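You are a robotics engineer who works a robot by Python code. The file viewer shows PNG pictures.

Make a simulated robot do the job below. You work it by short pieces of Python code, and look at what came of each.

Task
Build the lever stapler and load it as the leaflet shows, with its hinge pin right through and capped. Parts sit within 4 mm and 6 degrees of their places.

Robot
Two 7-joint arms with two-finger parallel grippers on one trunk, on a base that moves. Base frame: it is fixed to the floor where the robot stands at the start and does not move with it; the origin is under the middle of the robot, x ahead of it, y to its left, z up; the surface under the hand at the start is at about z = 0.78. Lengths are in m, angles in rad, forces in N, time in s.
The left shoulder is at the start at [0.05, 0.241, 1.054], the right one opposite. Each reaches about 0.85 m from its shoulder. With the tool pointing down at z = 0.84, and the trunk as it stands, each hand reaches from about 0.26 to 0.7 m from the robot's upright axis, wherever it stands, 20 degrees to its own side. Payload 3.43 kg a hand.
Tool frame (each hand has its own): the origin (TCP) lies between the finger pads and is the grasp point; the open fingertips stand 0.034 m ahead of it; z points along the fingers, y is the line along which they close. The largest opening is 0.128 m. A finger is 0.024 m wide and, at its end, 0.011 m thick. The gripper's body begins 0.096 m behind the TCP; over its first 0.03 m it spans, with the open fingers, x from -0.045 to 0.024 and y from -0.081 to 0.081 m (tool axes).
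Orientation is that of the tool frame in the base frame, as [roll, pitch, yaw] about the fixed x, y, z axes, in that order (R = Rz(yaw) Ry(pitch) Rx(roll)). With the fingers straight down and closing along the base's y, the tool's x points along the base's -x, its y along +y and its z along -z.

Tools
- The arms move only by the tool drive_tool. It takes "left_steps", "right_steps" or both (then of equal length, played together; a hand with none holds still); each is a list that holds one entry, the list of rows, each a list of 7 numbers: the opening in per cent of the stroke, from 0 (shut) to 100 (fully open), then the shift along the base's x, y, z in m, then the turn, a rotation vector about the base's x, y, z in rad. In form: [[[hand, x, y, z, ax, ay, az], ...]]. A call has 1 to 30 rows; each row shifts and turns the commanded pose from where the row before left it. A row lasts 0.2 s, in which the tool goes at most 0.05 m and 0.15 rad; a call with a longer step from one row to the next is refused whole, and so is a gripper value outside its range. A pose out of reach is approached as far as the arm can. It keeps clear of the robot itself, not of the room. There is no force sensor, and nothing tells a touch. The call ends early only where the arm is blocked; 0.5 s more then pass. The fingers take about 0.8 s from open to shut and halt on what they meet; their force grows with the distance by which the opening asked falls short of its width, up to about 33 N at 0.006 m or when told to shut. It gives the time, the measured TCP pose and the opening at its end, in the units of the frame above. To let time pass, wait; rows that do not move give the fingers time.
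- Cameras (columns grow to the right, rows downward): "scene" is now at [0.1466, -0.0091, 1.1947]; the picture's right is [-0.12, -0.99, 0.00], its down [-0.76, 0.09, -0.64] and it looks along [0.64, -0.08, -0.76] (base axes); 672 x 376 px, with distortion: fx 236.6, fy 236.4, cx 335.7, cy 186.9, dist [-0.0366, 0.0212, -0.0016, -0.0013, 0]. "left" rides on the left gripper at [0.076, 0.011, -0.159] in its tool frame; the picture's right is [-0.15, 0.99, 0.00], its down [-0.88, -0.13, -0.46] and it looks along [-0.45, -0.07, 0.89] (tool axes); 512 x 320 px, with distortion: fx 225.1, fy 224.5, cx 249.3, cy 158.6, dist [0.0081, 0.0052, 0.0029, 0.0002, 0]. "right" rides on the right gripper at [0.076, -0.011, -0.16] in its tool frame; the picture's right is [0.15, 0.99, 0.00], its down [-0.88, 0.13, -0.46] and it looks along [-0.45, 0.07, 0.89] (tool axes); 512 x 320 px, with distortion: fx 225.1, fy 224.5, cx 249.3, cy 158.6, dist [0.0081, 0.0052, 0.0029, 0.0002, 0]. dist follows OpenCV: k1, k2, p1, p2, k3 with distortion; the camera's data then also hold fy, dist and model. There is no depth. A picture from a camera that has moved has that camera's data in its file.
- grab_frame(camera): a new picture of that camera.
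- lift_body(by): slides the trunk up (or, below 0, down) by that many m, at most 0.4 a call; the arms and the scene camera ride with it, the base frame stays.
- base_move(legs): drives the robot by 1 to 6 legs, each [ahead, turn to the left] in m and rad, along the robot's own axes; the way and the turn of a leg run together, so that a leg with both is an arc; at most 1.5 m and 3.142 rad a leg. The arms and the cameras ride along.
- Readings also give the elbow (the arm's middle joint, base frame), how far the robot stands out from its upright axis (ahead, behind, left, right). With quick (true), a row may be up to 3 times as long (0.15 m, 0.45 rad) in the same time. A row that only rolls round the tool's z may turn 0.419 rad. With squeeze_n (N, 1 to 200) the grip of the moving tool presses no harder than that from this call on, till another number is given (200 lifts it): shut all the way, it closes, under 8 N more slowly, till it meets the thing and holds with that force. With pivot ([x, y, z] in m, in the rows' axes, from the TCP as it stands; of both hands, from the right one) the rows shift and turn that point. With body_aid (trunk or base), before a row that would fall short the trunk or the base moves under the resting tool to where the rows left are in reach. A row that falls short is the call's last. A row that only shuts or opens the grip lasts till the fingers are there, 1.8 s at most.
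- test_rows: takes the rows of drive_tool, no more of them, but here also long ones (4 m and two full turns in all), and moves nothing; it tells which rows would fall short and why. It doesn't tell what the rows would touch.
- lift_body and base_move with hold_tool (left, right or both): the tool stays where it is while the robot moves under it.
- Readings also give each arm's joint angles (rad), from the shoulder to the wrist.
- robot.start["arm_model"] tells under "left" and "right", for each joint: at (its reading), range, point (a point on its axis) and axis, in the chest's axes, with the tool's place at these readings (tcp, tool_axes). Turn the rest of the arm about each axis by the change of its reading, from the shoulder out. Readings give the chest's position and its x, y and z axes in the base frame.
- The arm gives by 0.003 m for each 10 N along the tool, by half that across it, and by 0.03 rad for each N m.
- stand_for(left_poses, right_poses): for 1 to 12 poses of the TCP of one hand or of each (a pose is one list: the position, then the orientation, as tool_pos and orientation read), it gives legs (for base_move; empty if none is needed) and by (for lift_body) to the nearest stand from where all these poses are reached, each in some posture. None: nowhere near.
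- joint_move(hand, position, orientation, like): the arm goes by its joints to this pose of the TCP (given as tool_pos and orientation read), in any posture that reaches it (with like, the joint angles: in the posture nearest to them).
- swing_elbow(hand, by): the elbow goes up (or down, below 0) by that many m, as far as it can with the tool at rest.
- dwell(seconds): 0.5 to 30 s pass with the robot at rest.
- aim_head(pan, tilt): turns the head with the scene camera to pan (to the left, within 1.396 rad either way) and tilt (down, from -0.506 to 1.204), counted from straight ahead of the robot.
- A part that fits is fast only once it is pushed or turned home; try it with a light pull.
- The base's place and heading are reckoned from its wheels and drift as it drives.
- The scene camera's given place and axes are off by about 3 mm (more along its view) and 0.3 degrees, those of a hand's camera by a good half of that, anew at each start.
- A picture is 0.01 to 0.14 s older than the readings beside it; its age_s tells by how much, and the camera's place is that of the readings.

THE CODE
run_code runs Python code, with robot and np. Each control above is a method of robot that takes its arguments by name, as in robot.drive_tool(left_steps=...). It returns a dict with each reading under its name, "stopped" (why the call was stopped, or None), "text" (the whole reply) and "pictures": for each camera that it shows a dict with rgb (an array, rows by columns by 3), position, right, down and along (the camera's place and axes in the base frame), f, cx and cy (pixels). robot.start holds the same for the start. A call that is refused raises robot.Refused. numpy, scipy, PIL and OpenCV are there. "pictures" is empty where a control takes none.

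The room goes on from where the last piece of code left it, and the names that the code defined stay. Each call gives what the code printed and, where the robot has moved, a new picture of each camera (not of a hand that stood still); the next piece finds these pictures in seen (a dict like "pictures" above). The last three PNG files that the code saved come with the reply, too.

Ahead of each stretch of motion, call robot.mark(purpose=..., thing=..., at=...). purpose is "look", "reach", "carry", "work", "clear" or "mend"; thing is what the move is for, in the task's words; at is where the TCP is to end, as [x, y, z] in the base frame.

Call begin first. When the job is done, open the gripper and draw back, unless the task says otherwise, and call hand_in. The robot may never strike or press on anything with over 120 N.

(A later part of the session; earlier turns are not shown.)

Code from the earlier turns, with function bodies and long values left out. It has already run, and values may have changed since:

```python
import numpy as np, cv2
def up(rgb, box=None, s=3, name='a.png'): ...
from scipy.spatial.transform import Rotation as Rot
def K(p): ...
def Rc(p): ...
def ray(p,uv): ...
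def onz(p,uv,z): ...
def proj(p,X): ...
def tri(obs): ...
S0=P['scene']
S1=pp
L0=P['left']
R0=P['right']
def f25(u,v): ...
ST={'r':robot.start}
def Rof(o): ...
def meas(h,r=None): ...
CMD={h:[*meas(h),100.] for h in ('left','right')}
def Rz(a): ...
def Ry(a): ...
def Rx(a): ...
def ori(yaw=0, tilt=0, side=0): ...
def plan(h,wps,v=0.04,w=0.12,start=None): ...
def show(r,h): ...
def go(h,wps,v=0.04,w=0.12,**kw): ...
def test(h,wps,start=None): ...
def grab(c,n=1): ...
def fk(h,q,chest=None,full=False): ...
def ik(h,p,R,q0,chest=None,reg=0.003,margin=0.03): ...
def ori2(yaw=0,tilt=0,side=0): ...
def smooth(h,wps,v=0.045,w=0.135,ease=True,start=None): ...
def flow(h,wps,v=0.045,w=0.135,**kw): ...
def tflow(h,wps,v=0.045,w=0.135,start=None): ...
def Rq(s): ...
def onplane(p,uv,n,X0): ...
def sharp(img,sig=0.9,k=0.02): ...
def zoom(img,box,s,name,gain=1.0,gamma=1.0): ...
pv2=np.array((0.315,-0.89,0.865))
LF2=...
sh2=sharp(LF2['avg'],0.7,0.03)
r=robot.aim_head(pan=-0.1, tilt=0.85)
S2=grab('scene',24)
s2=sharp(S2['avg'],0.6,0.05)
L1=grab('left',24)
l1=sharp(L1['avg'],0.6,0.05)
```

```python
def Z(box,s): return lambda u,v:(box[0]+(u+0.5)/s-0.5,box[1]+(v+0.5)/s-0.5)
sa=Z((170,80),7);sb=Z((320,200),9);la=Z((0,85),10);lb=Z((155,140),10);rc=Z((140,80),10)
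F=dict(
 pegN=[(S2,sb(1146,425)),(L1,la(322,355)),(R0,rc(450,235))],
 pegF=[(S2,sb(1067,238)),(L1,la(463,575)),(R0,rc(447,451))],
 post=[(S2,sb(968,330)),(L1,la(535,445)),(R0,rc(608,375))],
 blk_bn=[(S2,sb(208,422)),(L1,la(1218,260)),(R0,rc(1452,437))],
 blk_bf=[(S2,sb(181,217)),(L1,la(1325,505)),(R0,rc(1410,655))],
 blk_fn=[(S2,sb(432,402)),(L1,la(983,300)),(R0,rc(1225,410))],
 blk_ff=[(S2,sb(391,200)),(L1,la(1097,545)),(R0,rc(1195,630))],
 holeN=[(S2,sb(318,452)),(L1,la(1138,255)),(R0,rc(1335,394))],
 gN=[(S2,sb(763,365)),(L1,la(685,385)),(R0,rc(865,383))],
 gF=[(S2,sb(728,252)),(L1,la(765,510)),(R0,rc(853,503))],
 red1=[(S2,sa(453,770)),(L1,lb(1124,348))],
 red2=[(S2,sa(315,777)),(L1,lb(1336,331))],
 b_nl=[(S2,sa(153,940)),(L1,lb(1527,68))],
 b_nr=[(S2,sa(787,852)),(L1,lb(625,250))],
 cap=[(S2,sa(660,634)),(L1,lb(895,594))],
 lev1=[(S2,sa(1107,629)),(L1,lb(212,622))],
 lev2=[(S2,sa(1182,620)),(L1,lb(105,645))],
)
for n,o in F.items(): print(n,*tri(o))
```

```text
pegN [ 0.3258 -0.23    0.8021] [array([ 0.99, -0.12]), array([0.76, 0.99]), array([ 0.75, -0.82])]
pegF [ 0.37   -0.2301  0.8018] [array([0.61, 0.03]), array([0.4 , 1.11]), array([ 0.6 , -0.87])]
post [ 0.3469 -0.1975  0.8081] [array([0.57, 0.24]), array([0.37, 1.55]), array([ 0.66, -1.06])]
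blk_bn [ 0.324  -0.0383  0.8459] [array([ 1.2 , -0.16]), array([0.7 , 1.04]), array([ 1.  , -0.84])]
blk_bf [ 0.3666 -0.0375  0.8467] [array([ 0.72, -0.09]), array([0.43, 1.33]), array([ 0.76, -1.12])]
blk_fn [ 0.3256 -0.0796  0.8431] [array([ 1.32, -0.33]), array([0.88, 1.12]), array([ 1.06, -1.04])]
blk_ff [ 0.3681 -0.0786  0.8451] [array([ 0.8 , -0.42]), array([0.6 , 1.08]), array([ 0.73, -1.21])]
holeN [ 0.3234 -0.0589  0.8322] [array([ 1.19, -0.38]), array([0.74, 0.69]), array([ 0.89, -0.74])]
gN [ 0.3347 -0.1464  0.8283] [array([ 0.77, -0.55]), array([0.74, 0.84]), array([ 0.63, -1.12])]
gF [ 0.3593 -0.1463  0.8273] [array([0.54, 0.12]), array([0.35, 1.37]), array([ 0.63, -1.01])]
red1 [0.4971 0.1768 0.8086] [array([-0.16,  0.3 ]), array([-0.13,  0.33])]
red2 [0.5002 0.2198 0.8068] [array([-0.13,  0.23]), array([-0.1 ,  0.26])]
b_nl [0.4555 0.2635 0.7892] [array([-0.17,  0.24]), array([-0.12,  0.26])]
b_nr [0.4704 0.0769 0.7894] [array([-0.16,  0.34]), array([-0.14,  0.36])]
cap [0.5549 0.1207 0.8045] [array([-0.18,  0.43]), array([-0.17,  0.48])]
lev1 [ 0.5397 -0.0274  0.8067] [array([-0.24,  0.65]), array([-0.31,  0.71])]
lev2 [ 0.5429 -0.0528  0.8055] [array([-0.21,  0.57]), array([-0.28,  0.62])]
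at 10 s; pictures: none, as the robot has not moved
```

```python
for n,(uv,z) in dict(anvil=((674,358),0.799),spring_b=((528,378),0.789),holder_b=((412,400),0.789),strip2=((390,466),0.80),push=((422,535),0.808),pushplate=((541,515),0.81),pad=((430,655),0.80),mag_end=((1296,362),0.78),mag_2=((1470,360),0.78),lev_far=((1052,255),0.80),foot=((1381,470),0.782)).items():
    print(n,onz(S2,sa(*uv),z))
print('leg',onz(S0,f25(655,865),0.0),'wall',onz(S0,f25(360,585),0.0),onz(S0,f25(250,900),0.0))
print('wheels',[onz(R0,uv,0.1) for uv in [(252,40),(330,50)]],[onz(L0,uv,0.1) for uv in [(150,38),(230,22)]])
print('leaflet top',onplane(S2,(385,45),(0,1,0),(0,-0.135,0)),onplane(S2,(385,45),(0,1,0),(0,-0.14,0)))
print(tri([(S2,(385.0,45.5)),(S1,f25(296,394))]))
def base_of(r): return np.array(r['robot x, y, heading'])
def ikw(h,p,R,q0,chest,hd,**kw):
    Rb=Rz(np.degrees(hd)); return ik(h,Rb.T@(np.array(p)-chest),Rb.T@R,q0,chest=np.zeros(3),**kw)
def fkw(h,q,chest,hd):
    Rb=Rz(np.degrees(hd)); p,R,pts=fk(h,q,np.zeros(3),True); return Rb@p+chest,Rb@R,pts@Rb.T+chest
def cam(c,lean=0,leandir=None):
    """tool down, camera at azimuth c; fingers lean by `lean` toward azimuth leandir"""
    R=ori(c-180)
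    if lean:
        a=np.radians(c if leandir is None else leandir); ax=np.array([np.sin(a),-np.cos(a),0]); R=Rot.from_rotvec(ax*np.radians(lean)).as_matrix()@R
    return R
poses=dict(anvil=((0.715,0.125,0.825),cam(-70)),spring=((0.72,0.19,0.835),cam(-90)),anvilP=((0.35,-0.27,0.83),cam(-90)),stopP=((0.348,-0.23,0.83),cam(-90)),
 mag=((0.715,-0.17,0.815),cam(-100,25)),magP=((0.348,-0.21,0.85),cam(90,25)),lever=((0.67,-0.04,0.84),cam(0)),leverP=((0.346,-0.16,0.88),cam(-90)),hinge=((0.29,-0.06,0.865),cam(-180)))
for dx,hd in [(0,-0.6),(0.04,-0.5),(0.04,-0.65)]:
    ch=np.array([dx*np.cos(hd/2),dx*np.sin(hd/2),1.05]); print('stand',dx,hd)
    for n,(p,R) in poses.items():
        best=None
        for q7 in (-2,0,2):
            q0=np.array([1.4,0.6,-1.1,1.3,-0.8,1.6,q7]); q,e1,e2=ikw('left',p,R,q0,ch,hd)
            if best is None or e1<best[1]-1e-4: best=(q,e1,e2)
        print('  ',n,np.round(best[0],2),round(best[1],4),round(best[2],3),fkw('left',best[0],ch,hd)[2][3])
```

```text
anvil [0.7217 0.1328 0.799 ]
spring_b [0.7286 0.1945 0.789 ]
holder_b [0.7184 0.2389 0.789 ]
strip2 [0.662  0.2323 0.8   ]
push [0.6112 0.208  0.808 ]
pushplate [0.6154 0.1667 0.81  ]
pad [0.5586 0.1978 0.8   ]
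mag_end [ 0.7205 -0.1206  0.78  ]
mag_2 [ 0.715  -0.1938  0.78  ]
lev_far [ 0.7799 -0.0225  0.8   ]
foot [ 0.6445 -0.1422  0.782 ]
leg [0.3039 0.2886 0.    ] wall [0.926  1.0033 0.    ] [0.3375 0.9395 0.    ]
wheels [array([ 0.1912, -0.1125,  0.1   ]), array([0.179 , 0.2449, 0.1   ])] [array([ 0.1746, -0.2432,  0.1   ]), array([0.1654, 0.1076, 0.1   ])]
leaflet top [ 0.5812 -0.135   1.0532] [ 0.5982 -0.14    1.0477]
(array([ 0.6016, -0.1416,  1.0445]), [array([0.13, 0.8 ]), array([-0.73, -0.66])])
stand 0 -0.6
   anvil [ 1.5   1.06 -1.41  1.11 -1.65  1.64 -0.58] 0.0 0.001 [0.4643 0.2895 1.0409]
   spring [ 1.5   1.16 -1.37  1.08 -1.66  1.67 -1.06] 0.0 0.0 [0.4501 0.3194 1.0433]
   anvilP [ 1.64  0.14 -1.6   1.5  -1.5   1.55  0.39] 0.0001 0.001 [0.4455 0.015  1.0697]
   stopP [ 1.59  0.26 -1.55  1.68 -1.54  1.6   0.46] 0.0001 0.001 [0.4626 0.0478 1.0578]
   mag [ 1.52  0.38 -1.5   0.4  -1.24  1.37 -1.18] 0.0001 0.001 [0.4757 0.0851 1.0367]
   magP [ 1.62  0.01 -1.59  1.3  -1.37  1.97 -2.79] 0.0 0.0 [ 0.4232 -0.0186  1.0654]
   lever [ 1.58  0.75 -1.5   1.13 -1.59  1.64  0.98] 0.0 0.0 [0.4869 0.1974 1.0546]
   leverP [ 1.73  0.46 -1.53  1.94 -1.4   1.63  0.52] 0.0001 0.001 [0.4784 0.1091 1.0959]
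   hinge [ 1.58  0.63 -1.36  2.39 -1.41  1.71 -0.78] 0.0001 0.001 [0.4879 0.1618 1.0557]
stand 0.04 -0.5
   anvil [ 1.49  1.   -1.4   1.24 -1.64  1.65 -0.49] 0.0001 0.001 [0.4791 0.3099 1.0385]
   spring [ 1.49  1.12 -1.37  1.22 -1.65  1.68 -0.97] 0.0 0.0 [0.4621 0.3414 1.0409]
   anvilP [ 1.68 -0.01 -1.64  1.5  -1.46  1.51  0.43] 0.0001 0.001 [0.4579 0.0101 1.0812]
   stopP [ 1.63  0.11 -1.59  1.69 -1.51  1.56  0.51] 0.0001 0.001 [0.4768 0.0416 1.0693]
   mag [ 1.51  0.39 -1.5   0.66 -1.27  1.32 -1.02] 0.0 0.0 [0.5037 0.1234 1.0343]
   magP [ 1.63 -0.13 -1.59  1.3  -1.34  1.96 -2.75] 0.0 0.0 [ 0.4355 -0.0221  1.0671]
   lever [ 1.58  0.67 -1.5   1.24 -1.59  1.64  1.06] 0.0 0.0 [0.507  0.2116 1.0545]
   leverP [ 1.8   0.31 -1.58  1.95 -1.35  1.55  0.57] 0.0001 0.001 [0.492  0.1028 1.1177]
   hinge [ 1.63  0.46 -1.4   2.39 -1.39  1.66 -0.7 ] 0.0001 0.001 [0.5066 0.1461 1.0696]
stand 0.04 -0.65
   anvil [ 1.38  1.28 -1.29  1.4  -1.64  1.66 -0.46] 0.0001 0.001 [0.4848 0.3165 1.0353]
   spring [ 1.36  1.39 -1.25  1.36 -1.63  1.67 -0.96] 0.0 0.0 [0.4643 0.3451 1.041 ]
   anvilP [ 1.61  0.19 -1.57  1.68 -1.53  1.58  0.56] 0.0001 0.001 [ 0.4928 -0.0055  1.0632]
   stopP [ 1.57  0.3  -1.52  1.85 -1.56  1.62  0.63] 0.0001 0.001 [0.5081 0.024  1.0511]
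   mag [ 1.46  0.73 -1.43  1.   -1.34  1.3  -0.88] 0.0 0.0 [0.5334 0.1535 1.0266]
   magP [ 1.59  0.08 -1.56  1.49 -1.33  1.97 -2.6 ] 0.0 0.0 [ 0.4729 -0.0363  1.0577]
   lever [ 1.51  0.95 -1.39  1.44 -1.62  1.69  1.13] 0.0 0.0 [0.5256 0.2212 1.0409]
   leverP [ 1.75  0.49 -1.53  2.1  -1.36  1.6   0.69] 0.0001 0.001 [0.5226 0.0829 1.1024]
   hinge [ 1.62  0.59 -1.38  2.48 -1.34  1.68 -0.58] 0.0044 0.025 [0.5314 0.1104 1.0674]
at 10 s; pictures: none, as the robot has not moved
```

```python
W=[((0.30,-0.72,0.93),cam(-5,50),100),((0.30,-0.40,0.95),cam(15,10),100)]
t=tflow('right',W)
if 'every row' in t['text']:
    robot.mark(purpose="clear", thing="stapler leaflet", at=[0.30,-0.40,0.95])
    r=flow('right',W); print(r['stands out'])
```

```text
13 rows
every row is in reach
right t 13.0 pos [ 0.3    -0.4016  0.9498] err(mm) [ 0.  -1.6 -0.2] rot err(deg) [-0.29  0.07  0.14] open 0.128 stopped None
  joints [0.504, 2.272, -0.38, 2.241, -0.963, 1.204, 0.033] elbow [-0.026, -0.4827, 1.2269] chest [0.0, -0.0004, 1.0507]
[0.379, 0.28, 0.495, 0.553]
at 13 s; pictures: scene, right
```

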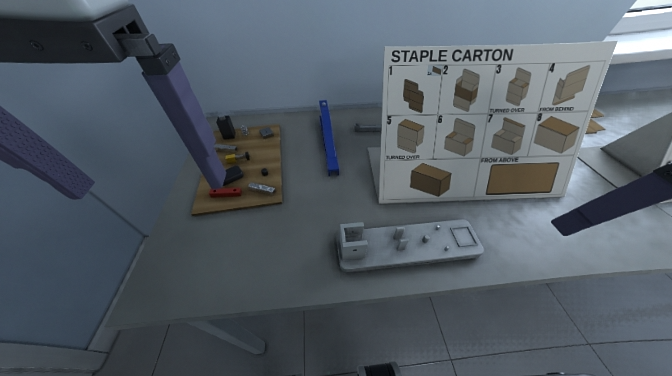

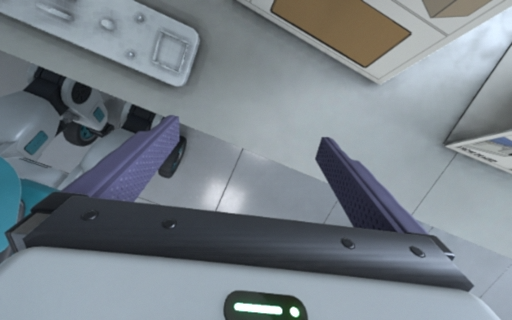

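```python
R1=grab('right',16)
zoom(sharp(R1['avg'],0.8,0.03),(0,0,260,260),5,'a.png',1.1,0.9)
print(R1['position'])
```

```text
[ 0.3427 -0.3787  1.121 ]
at 13 s; pictures: a.png
```

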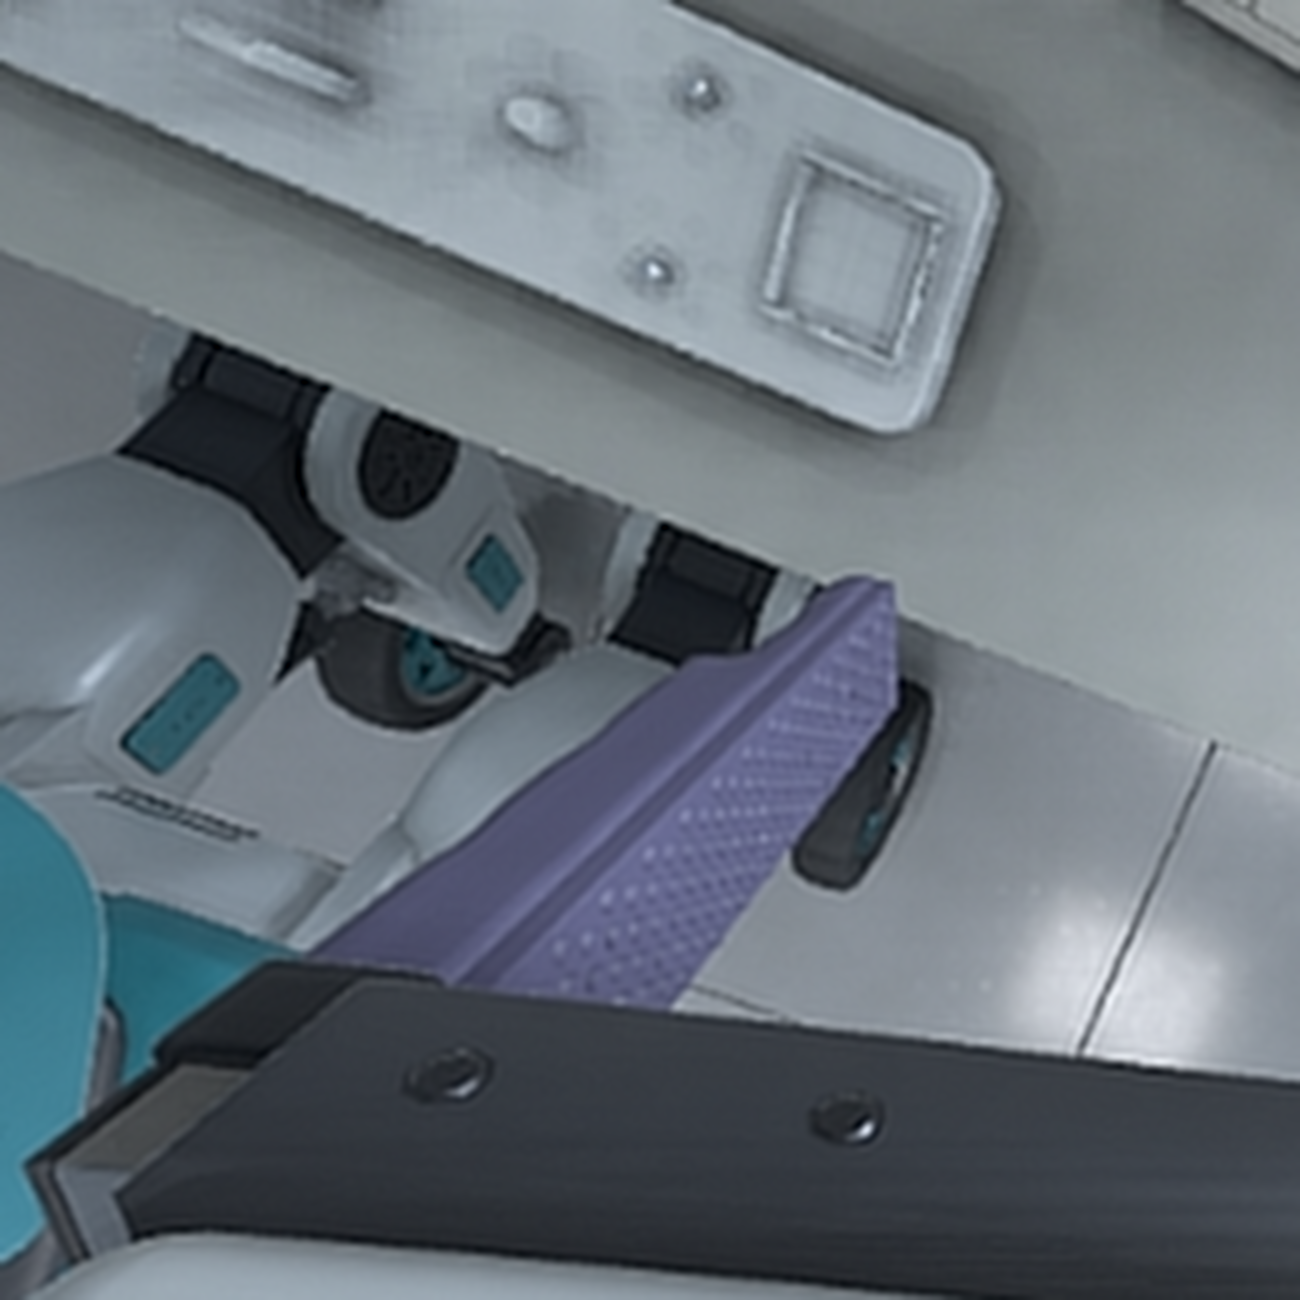

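```python
robot.mark(purpose="reach", thing="stapler parts", at=[0.39,-0.06,1.04])
r=robot.base_move(legs=[[0.02,-0.6]]); print(r['text'])
r=robot.aim_head(pan=0.55, tilt=0.9); ST['r']=r; print(r['text'])
for h in CMD: CMD[h]=[*meas(h),100.]
S3=grab('scene',24); L2=grab('left',24)
zoom(sharp(S3['avg'],0.6,0.05),(0,0,672,376),2.5,'a.png',1.3,0.9)
zoom(sharp(L2['avg'],0.6,0.05),(0,0,512,240),3.3,'b.png',1.1,0.9)
```

```text
t: 15.3
left_tool_pos: [0.3883, -0.0567, 1.0415]
left_orientation: [-3.14, 0.0, 2.549]
left_opening: 0.1281
left_joint angles: [1.901, 0.7, -1.159, 1.965, -1.051, 2.016, -1.7]
left_elbow: [0.4905, 0.1884, 1.1406]
right_tool_pos: [0.043, -0.5063, 0.9492]
right_orientation: [-3.141, -0.179, -0.329]
right_opening: 0.128
right_joint angles: [0.511, 2.271, -0.387, 2.241, -0.963, 1.201, 0.03]
right_elbow: [-0.2756, -0.3885, 1.2305]
trunk travel left (down, up): [-0.221, 0.18]
robot x, y, heading: [0.0183, -0.0048, -0.592]
stands out: [0.38, 0.28, 0.495, 0.554]
chest position: [0.0188, -0.0063, 1.0497]
chest axes: [[0.8288, -0.5595, 0.0001], [0.5595, 0.8288, 0.0], [-0.0001, 0.0, 1.0]]
head pan, tilt: [-0.099, 0.848]
t: 16.7
left_tool_pos: [0.3884, -0.0569, 1.0415]
left_orientation: [-3.14, 0.0, 2.549]
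left_opening: 0.1281
left_joint angles: [1.901, 0.7, -1.159, 1.965, -1.051, 2.014, -1.7]
left_elbow: [0.4905, 0.1884, 1.1406]
right_tool_pos: [0.0428, -0.5062, 0.9491]
right_orientation: [-3.141, -0.179, -0.33]
right_opening: 0.128
right_joint angles: [0.511, 2.271, -0.387, 2.241, -0.963, 1.201, 0.03]
right_elbow: [-0.2756, -0.3885, 1.2305]
trunk travel left (down, up): [-0.221, 0.18]
robot x, y, heading: [0.0184, -0.0048, -0.592]
stands out: [0.38, 0.28, 0.495, 0.554]
chest position: [0.0189, -0.0063, 1.0497]
chest axes: [[0.8286, -0.5598, 0.0], [0.5598, 0.8286, 0.0], [0.0, 0.0, 1.0]]
head pan, tilt: [0.548, 0.901]
at 17 s; pictures: scene, right, left, a.png, b.png
```

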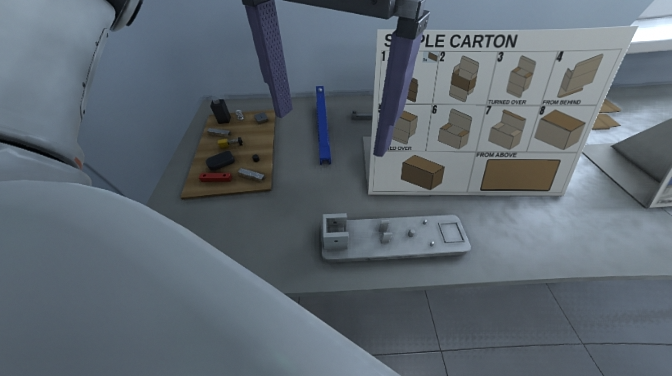

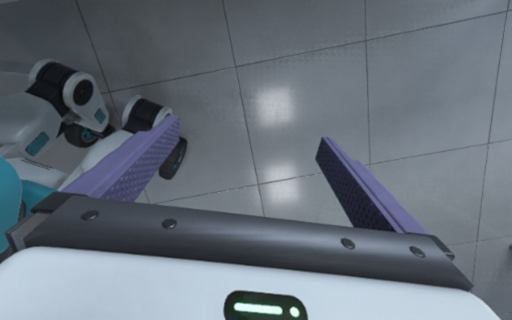

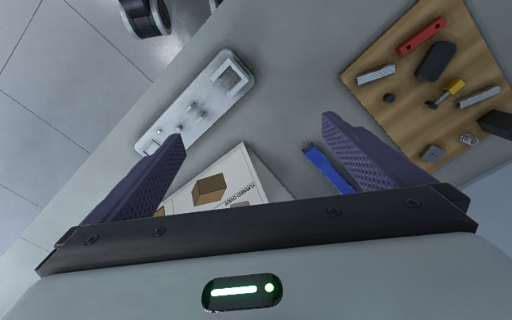

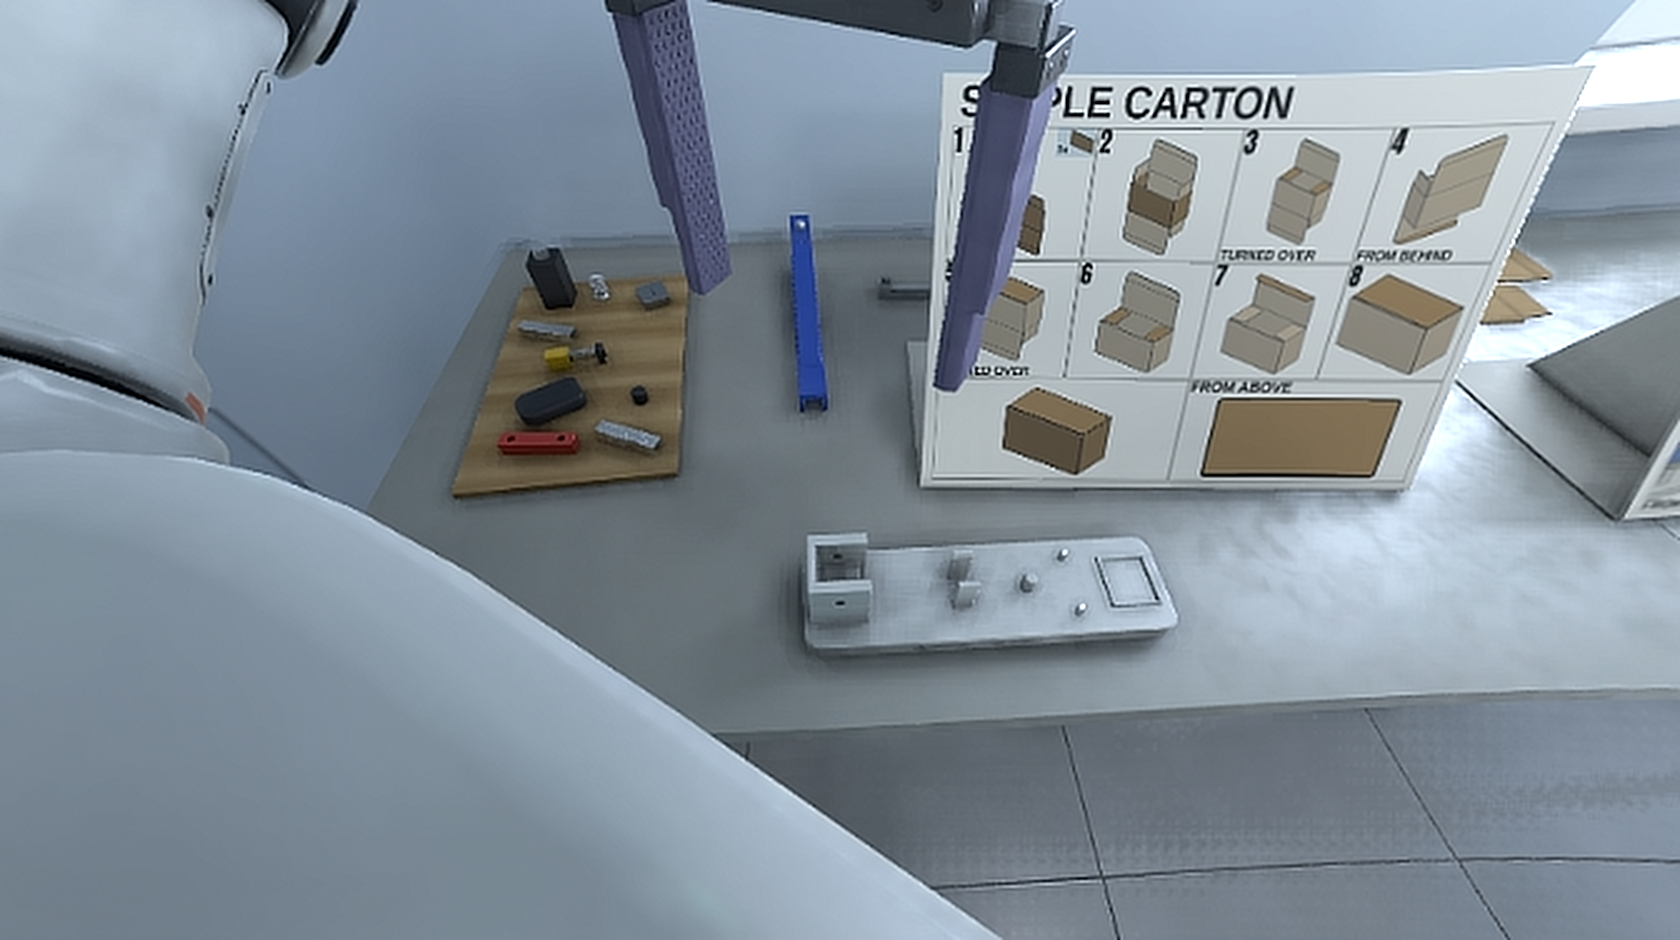

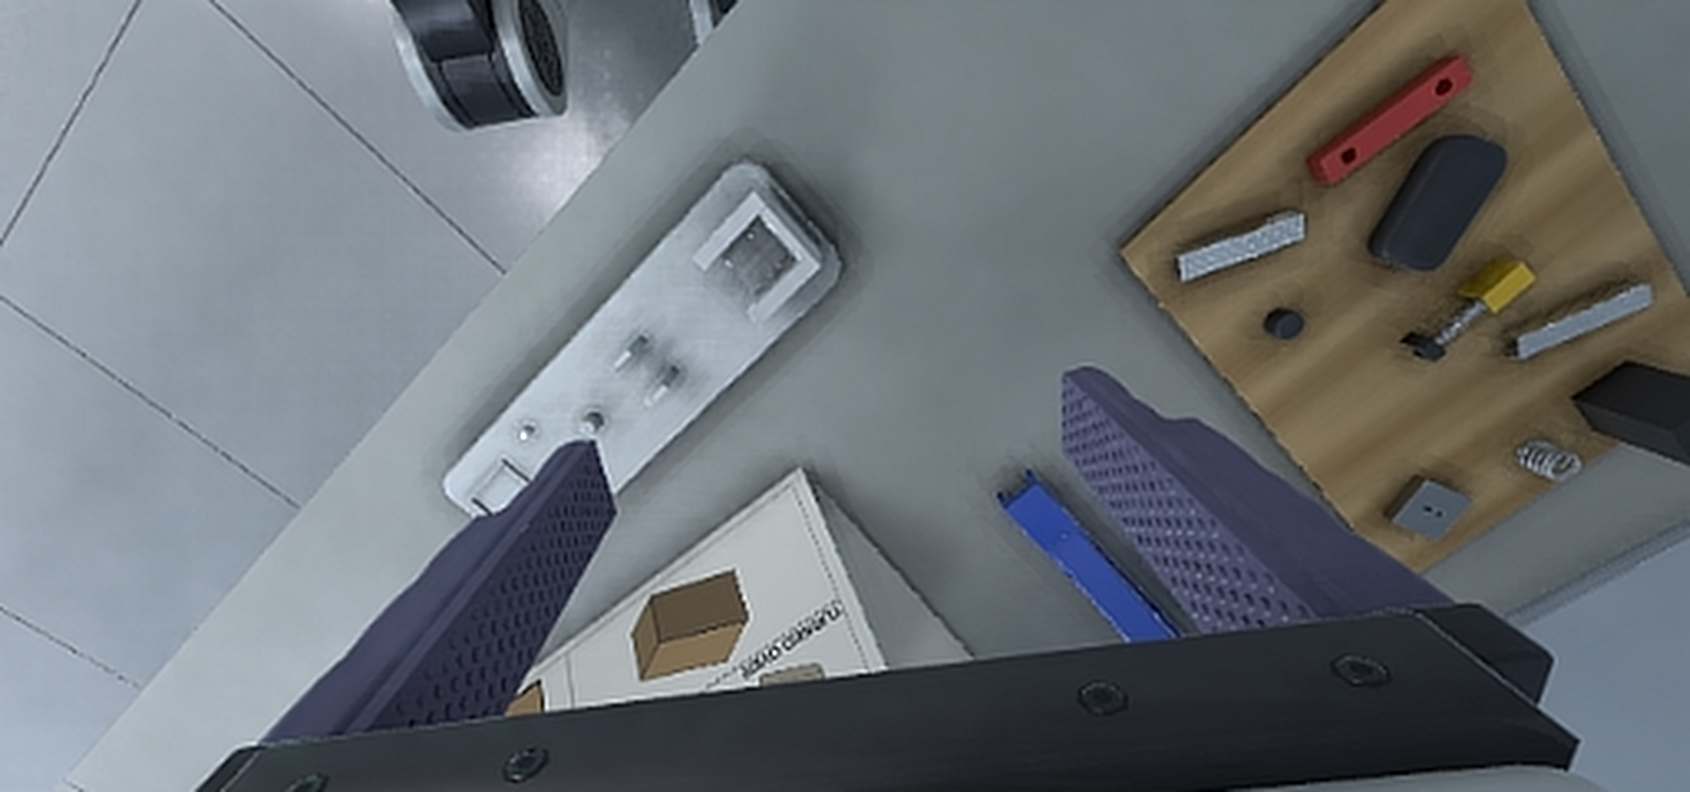

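```python
s3=sharp(S3['avg'],0.6,0.05); l2=sharp(L2['avg'],0.6,0.05)
zoom(s3,(175,90,285,205),11,'a.png',1.6,0.8)
zoom(l2,(335,0,512,175),8,'b.png',1.5,0.8)
zoom(l2,(125,40,265,165),10,'c.png',1.0,1.1)
```

```text
at 17 s; pictures: a.png, b.png, c.png
```

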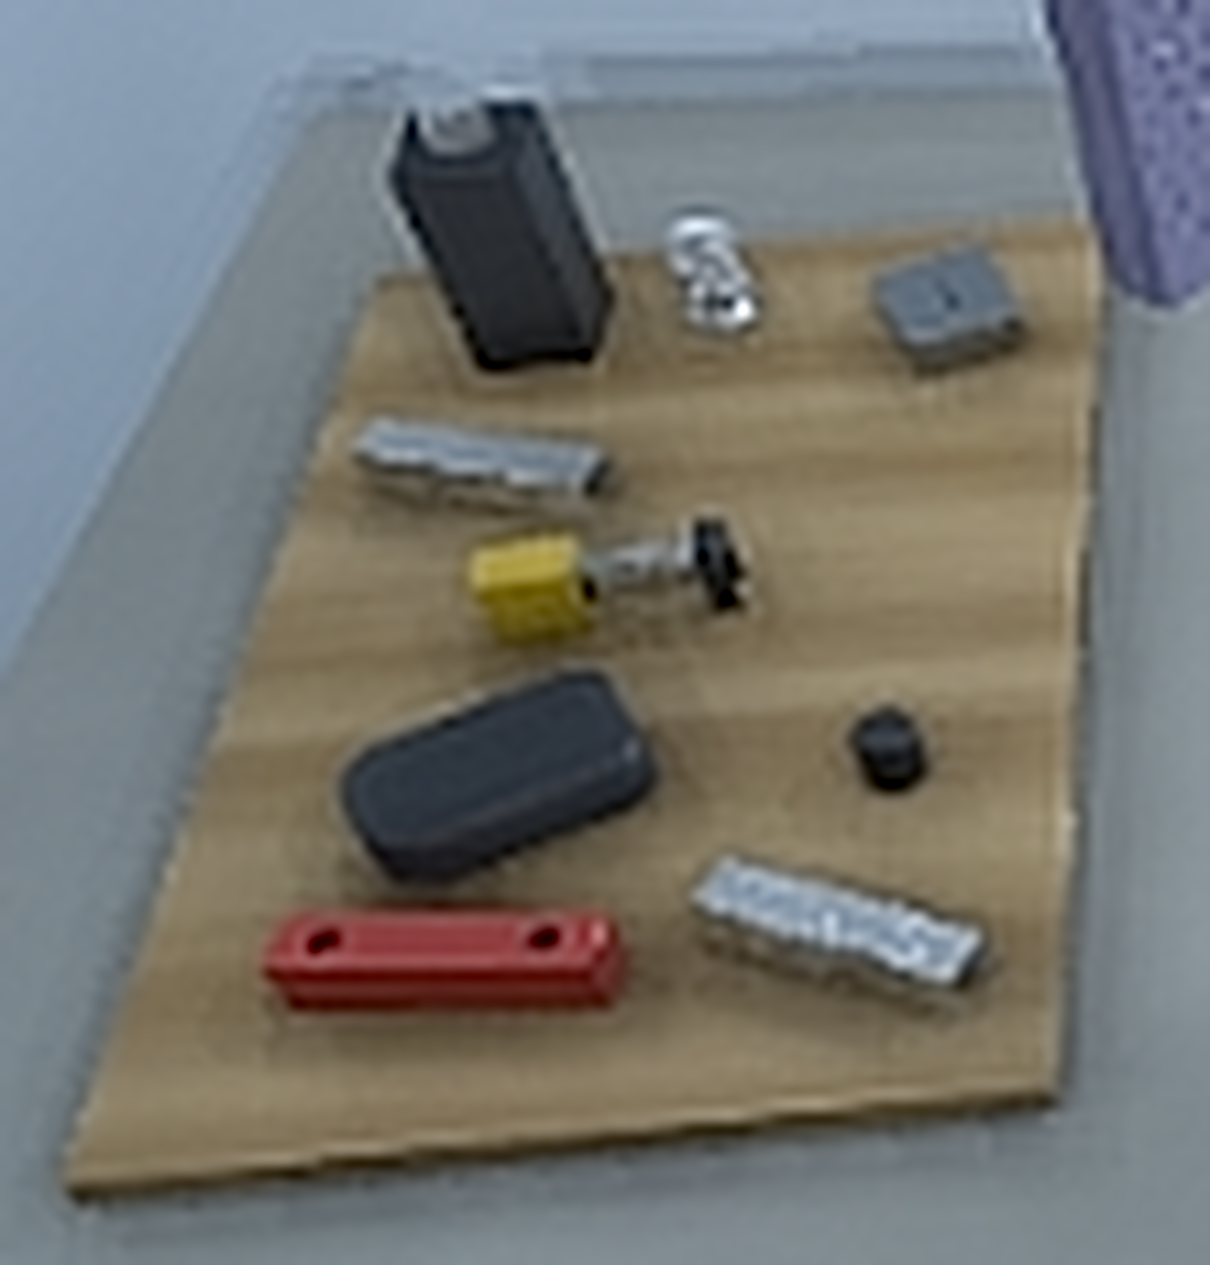

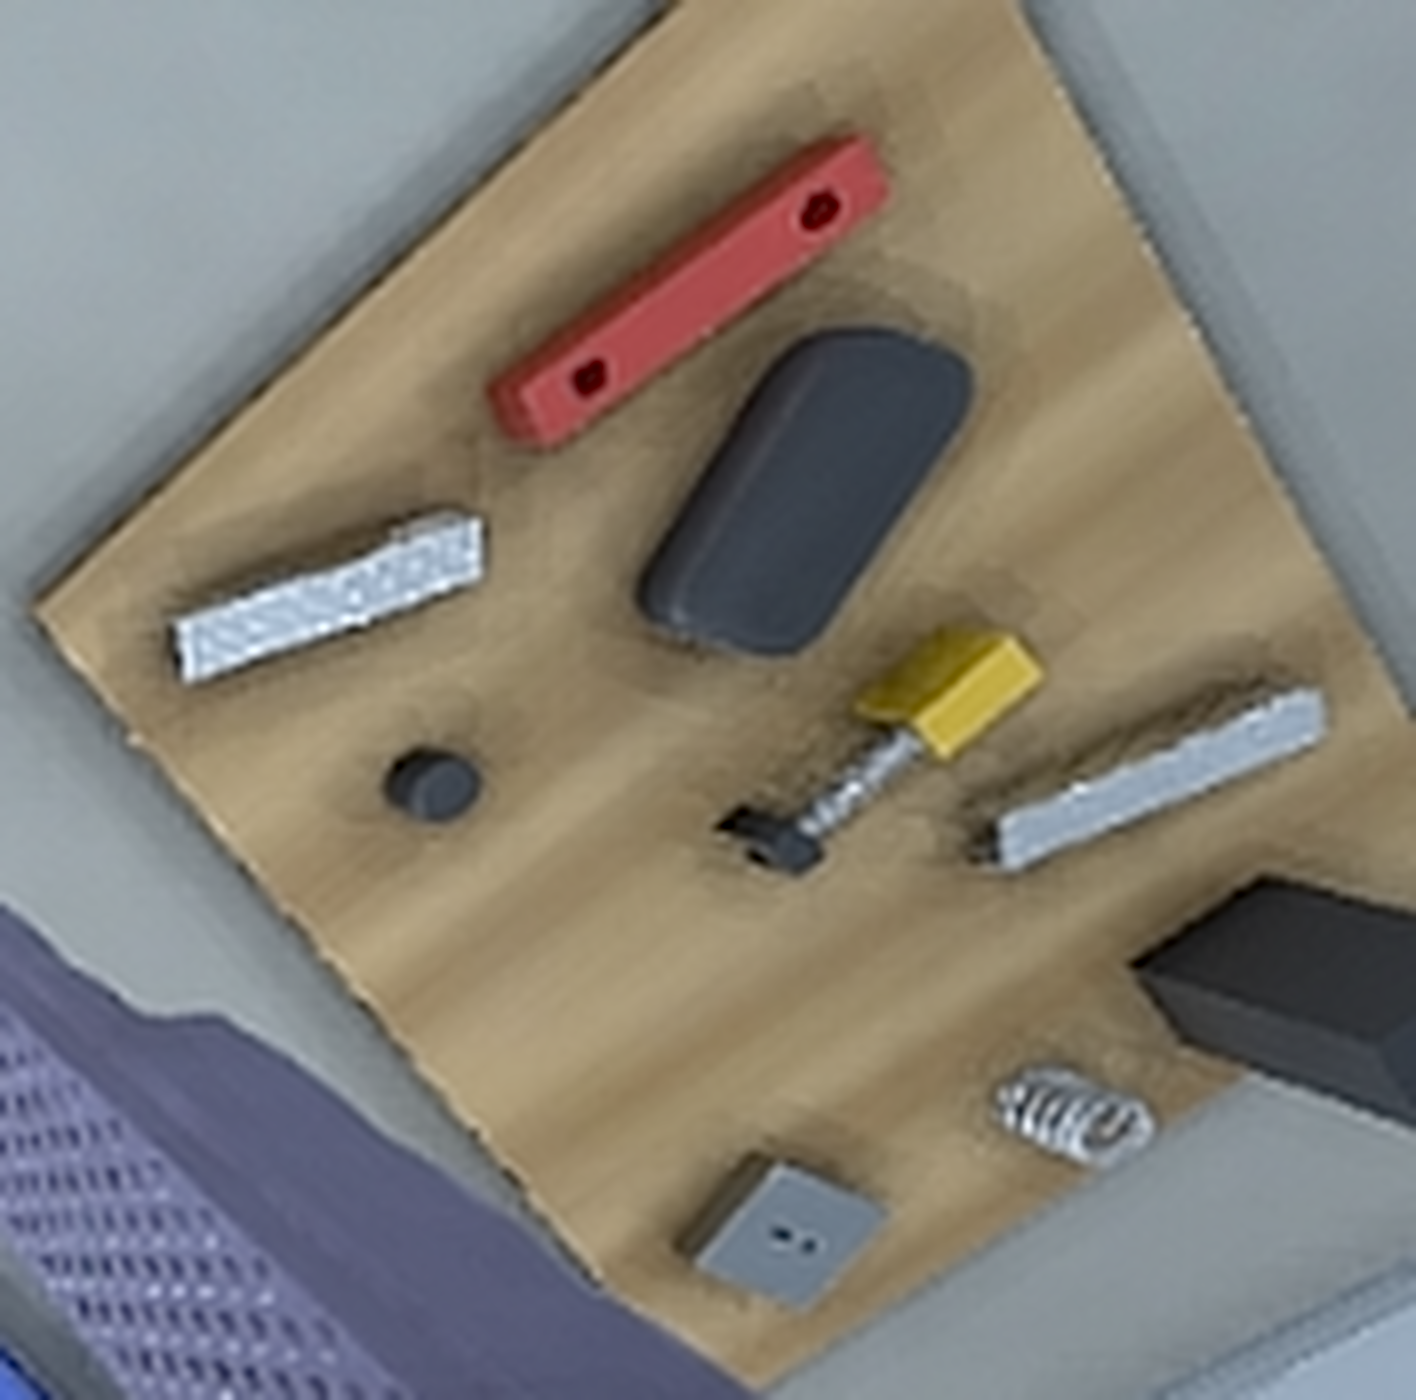

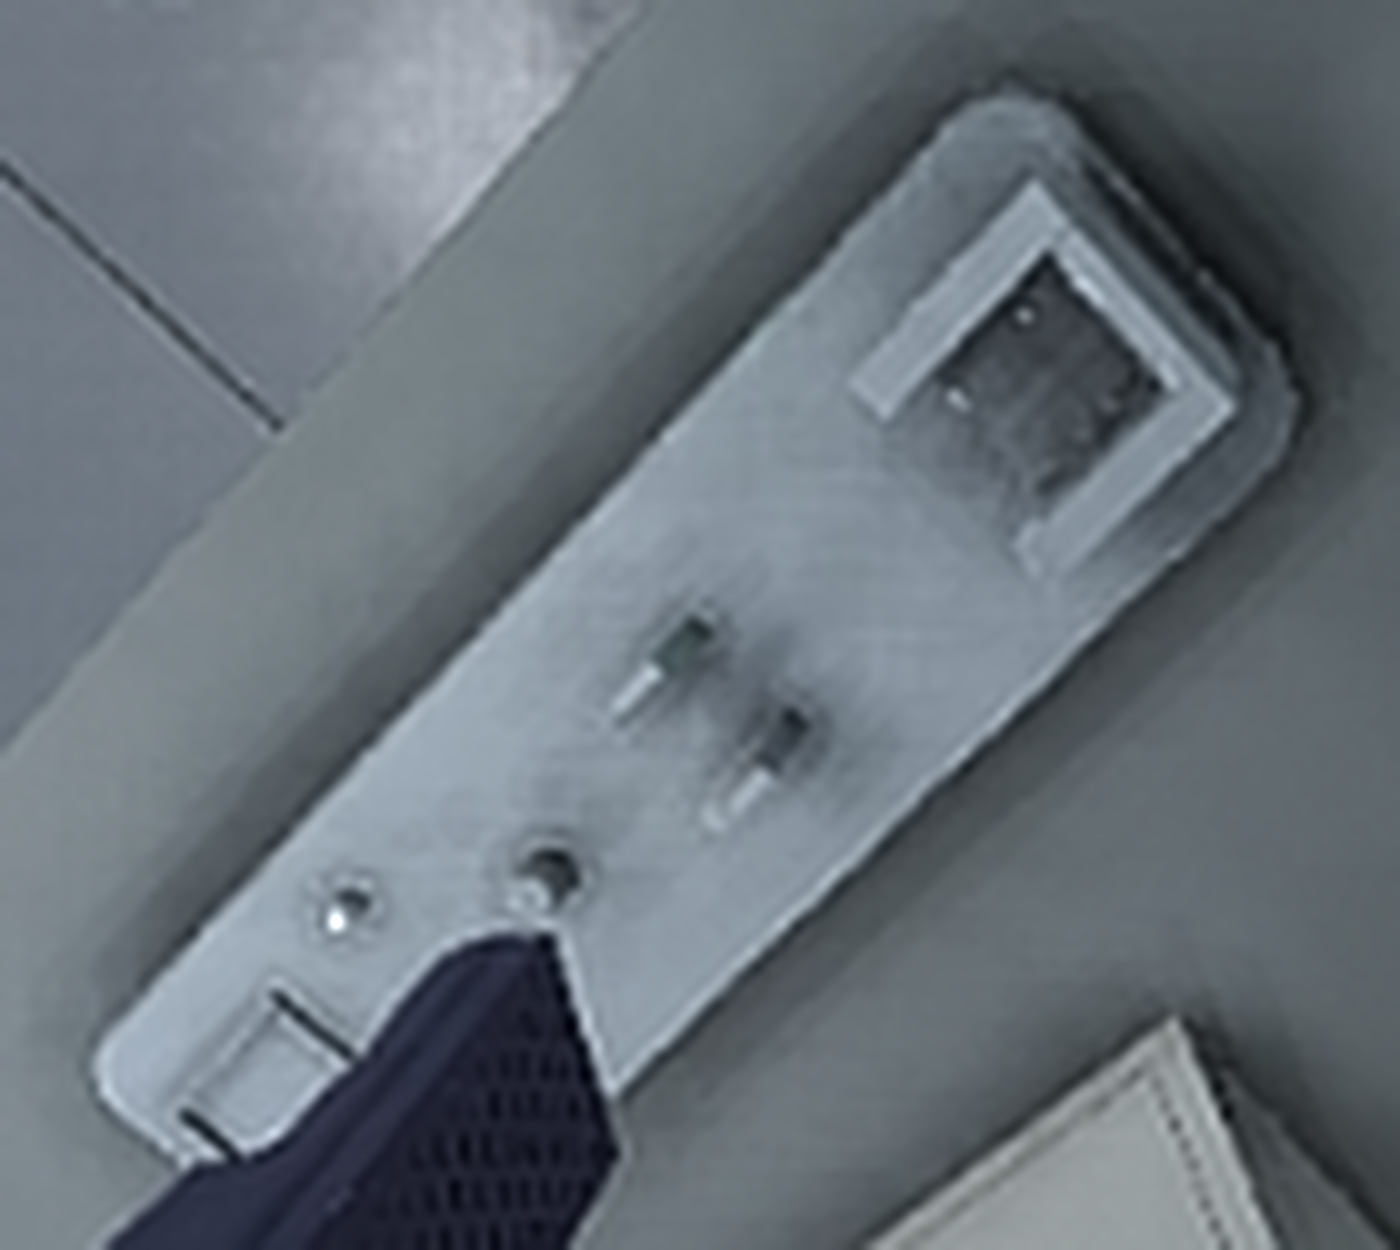

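```python
sa3=Z((175,90),11); lb2=Z((335,0),8); lc2=Z((125,40),10)
F=dict(
 red1=[(S3,sa3(546,936)),(L2,lb2(590,378))],
 red2=[(S3,sa3(323,940)),(L2,lb2(820,210))],
 b_nr=[(S3,sa3(1060,1087)),(L2,lb2(35,608))],
 cap=[(S3,sa3(886,733)),(L2,lb2(446,786))],
 an1=[(S3,sa3(918,343)),(L2,lb2(778,1158))],
 an2=[(S3,sa3(1022,307)),(L2,lb2(693,1255))],
 an3=[(S3,sa3(978,243)),(L2,lb2(800,1310))],
 an4=[(S3,sa3(873,272)),(L2,lb2(890,1212))],
 spr=[(S3,sa3(700,240)),(L2,lb2(1112,1133))],
 y1=[(S3,sa3(470,585)),(L2,lb2(1005,632))],
 y2=[(S3,sa3(578,570)),(L2,lb2(908,722))],
 s1a=[(S3,sa3(690,900)),(L2,lb2(480,515))],
 s1b=[(S3,sa3(955,985)),(L2,lb2(175,625))],
 hb=[(S3,sa3(592,362)),(L2,lb2(1132,965))],
)
for n,o in F.items(): print(n,*tri(o))
for n,(uv,z) in dict(bn=((1035,177),0.845),bf=((1237,405),0.845),fn=((850,383),0.845),ff=((1040,578),0.845),peg=((338,915),0.802),post=((535,897),0.808)).items(): print(n,onz(L2,lc2(*uv),z))
zoom(s3,(315,205,480,270),10,'a.png',1.2,1.0)
```

```text
red1 [0.5015 0.1761 0.8048] [array([ 0.84, -0.02]), array([ 1.04, -0.97])]
red2 [0.5041 0.221  0.8028] [array([1.12, 0.03]), array([ 1.58, -1.39])]
b_nr [0.4704 0.0755 0.7903] [array([ 0.21, -0.03]), array([ 0.19, -0.22])]
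cap [0.5564 0.1189 0.8044] [array([ 0.55, -0.05]), array([ 0.61, -0.58])]
an1 [0.6853 0.1325 0.8095] [array([ 0.02, -0.  ]), array([ 0.03, -0.02])]
an2 [0.693  0.107  0.8135] [array([ 0.32, -0.04]), array([ 0.38, -0.31])]
an3 [0.7308 0.1231 0.8067] [array([ 0.86, -0.12]), array([ 1.07, -0.86])]
an4 [0.7182 0.1481 0.8075] [array([ 0.51, -0.04]), array([ 0.69, -0.49])]
spr [0.7259 0.1905 0.8128] [array([0.62, 0.  ]), array([ 0.97, -0.59])]
y1 [0.5982 0.2132 0.8126] [array([0.89, 0.04]), array([ 1.37, -0.97])]
y2 [0.6047 0.1928 0.8105] [array([0.55, 0.01]), array([ 0.81, -0.58])]
s1a [0.5106 0.1497 0.8041] [array([ 0.91, -0.05]), array([ 1.05, -1.01])]
s1b [0.4896 0.0949 0.7999] [array([ 0.91, -0.13]), array([ 0.88, -0.98])]
hb [0.7077 0.22   0.7909] [array([0.85, 0.02]), array([ 1.35, -0.84])]
bn [ 0.323  -0.0397  0.845 ]
bf [ 0.3658 -0.0394  0.845 ]
fn [ 0.3244 -0.0801  0.845 ]
ff [ 0.3641 -0.0794  0.845 ]
peg [ 0.3238 -0.2293  0.802 ]
post [ 0.3461 -0.1965  0.808 ]
at 17 s; pictures: a.png
```

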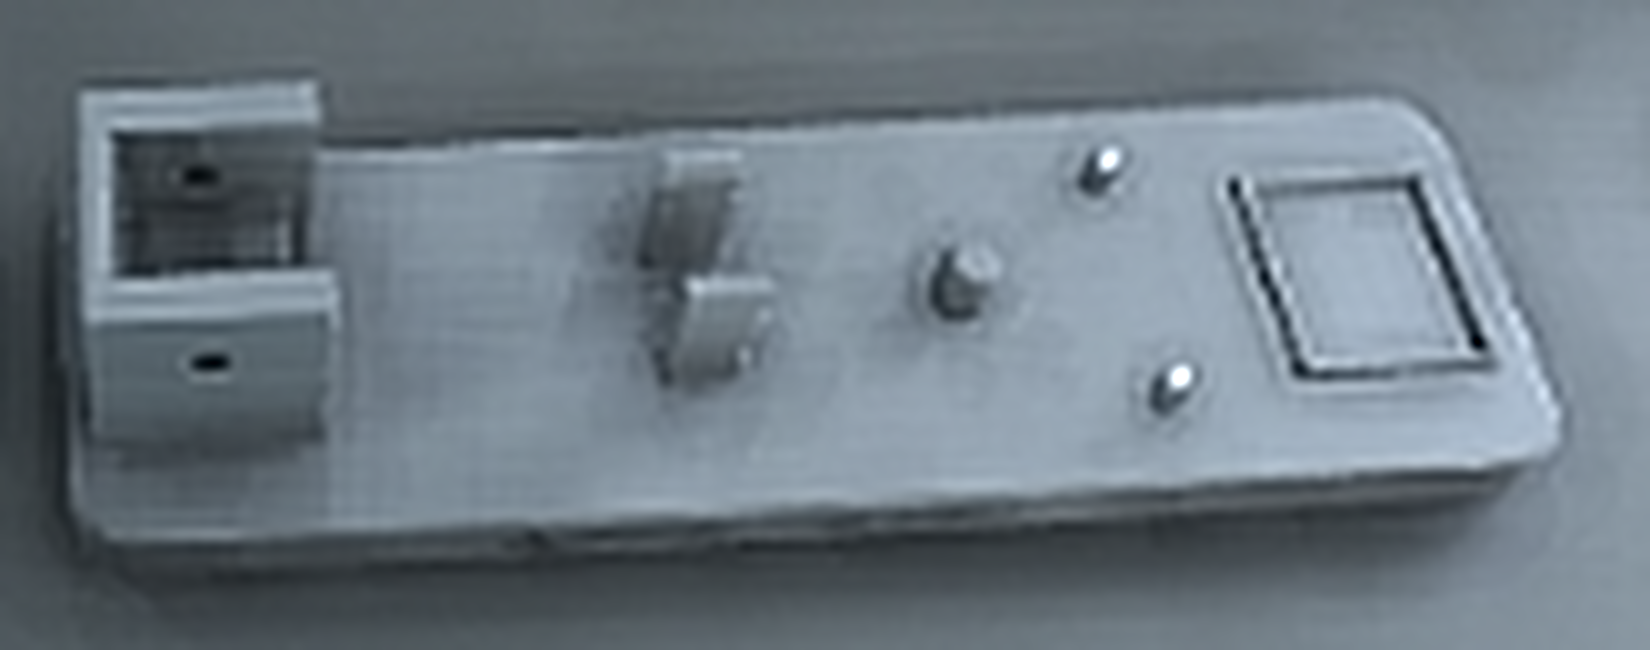

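```python
def pct(w): return float(np.clip(w/0.128*100,0,100))
W=[((0.47,0.12,0.96),cam(-125),pct(0.04)),((0.502,0.1985,0.875),cam(-93.3),pct(0.04))]
t=tflow('left',W)
if 'every row' in t['text']:
    robot.mark(purpose="reach", thing="red paper stop", at=[0.502,0.1985,0.826])
    r=flow('left',W)
    L3=grab('left',16); L3['tool']=meas('left')
    zoom(sharp(L3['avg'],0.6,0.05),(0,0,512,240),3.3,'a.png',1.2,0.9)
```

```text
17 rows
every row is in reach
left t 20.6 pos [0.5022 0.1983 0.875 ] err(mm) [ 0.2 -0.2  0. ] rot err(deg) [-0.17  0.1  -0.09] open 0.0397 stopped None
  joints [1.866, 1.745, -1.599, 2.185, -1.456, 1.815, -0.579] elbow [0.3403, 0.4387, 1.0386] chest [0.0183, -0.0062, 1.0471]
at 21 s; pictures: scene, left, a.png
```

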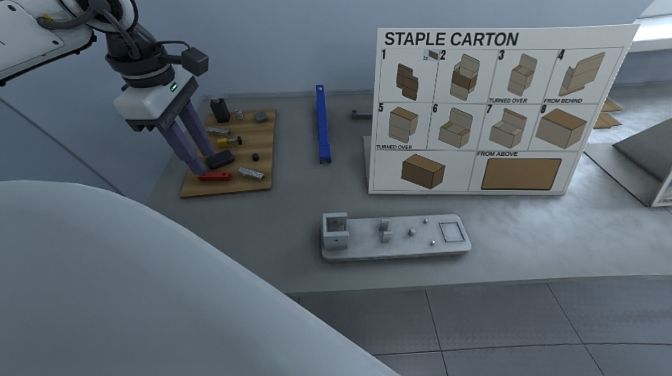

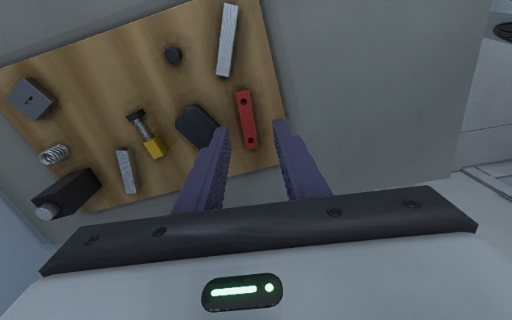

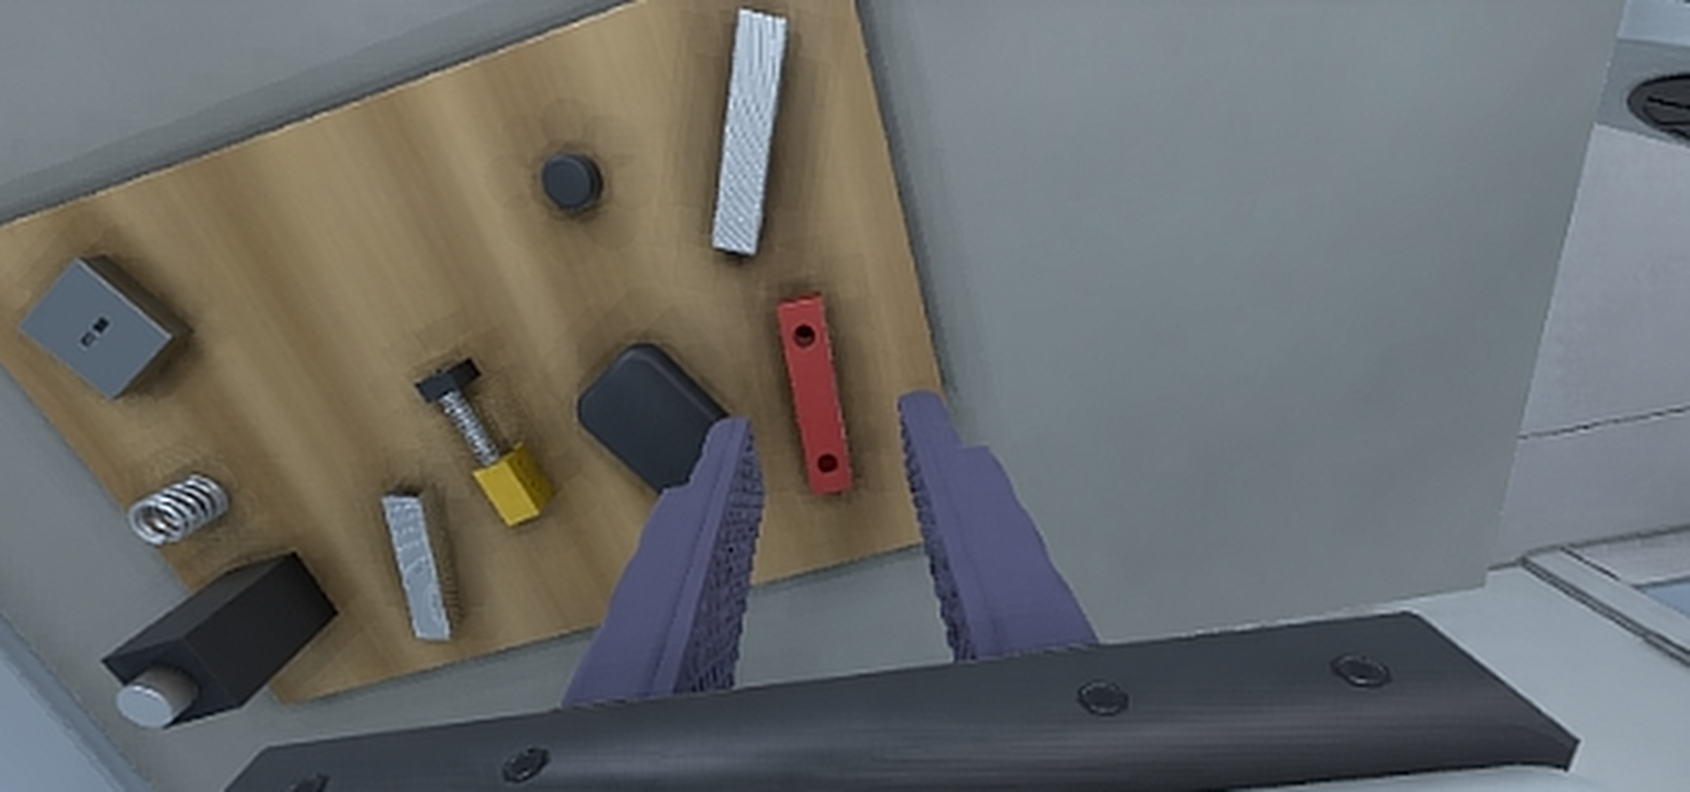

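```python
l3=sharp(L3['avg'],0.6,0.05)
zoom(l3,(190,70,320,190),10,'a.png',1.5,0.85)
zoom(l3,(0,65,175,230),8,'b.png',1.5,0.75)
zoom(l3,(150,0,280,90),10,'c.png',1.3,0.85)
```

```text
at 21 s; pictures: a.png, b.png, c.png
```

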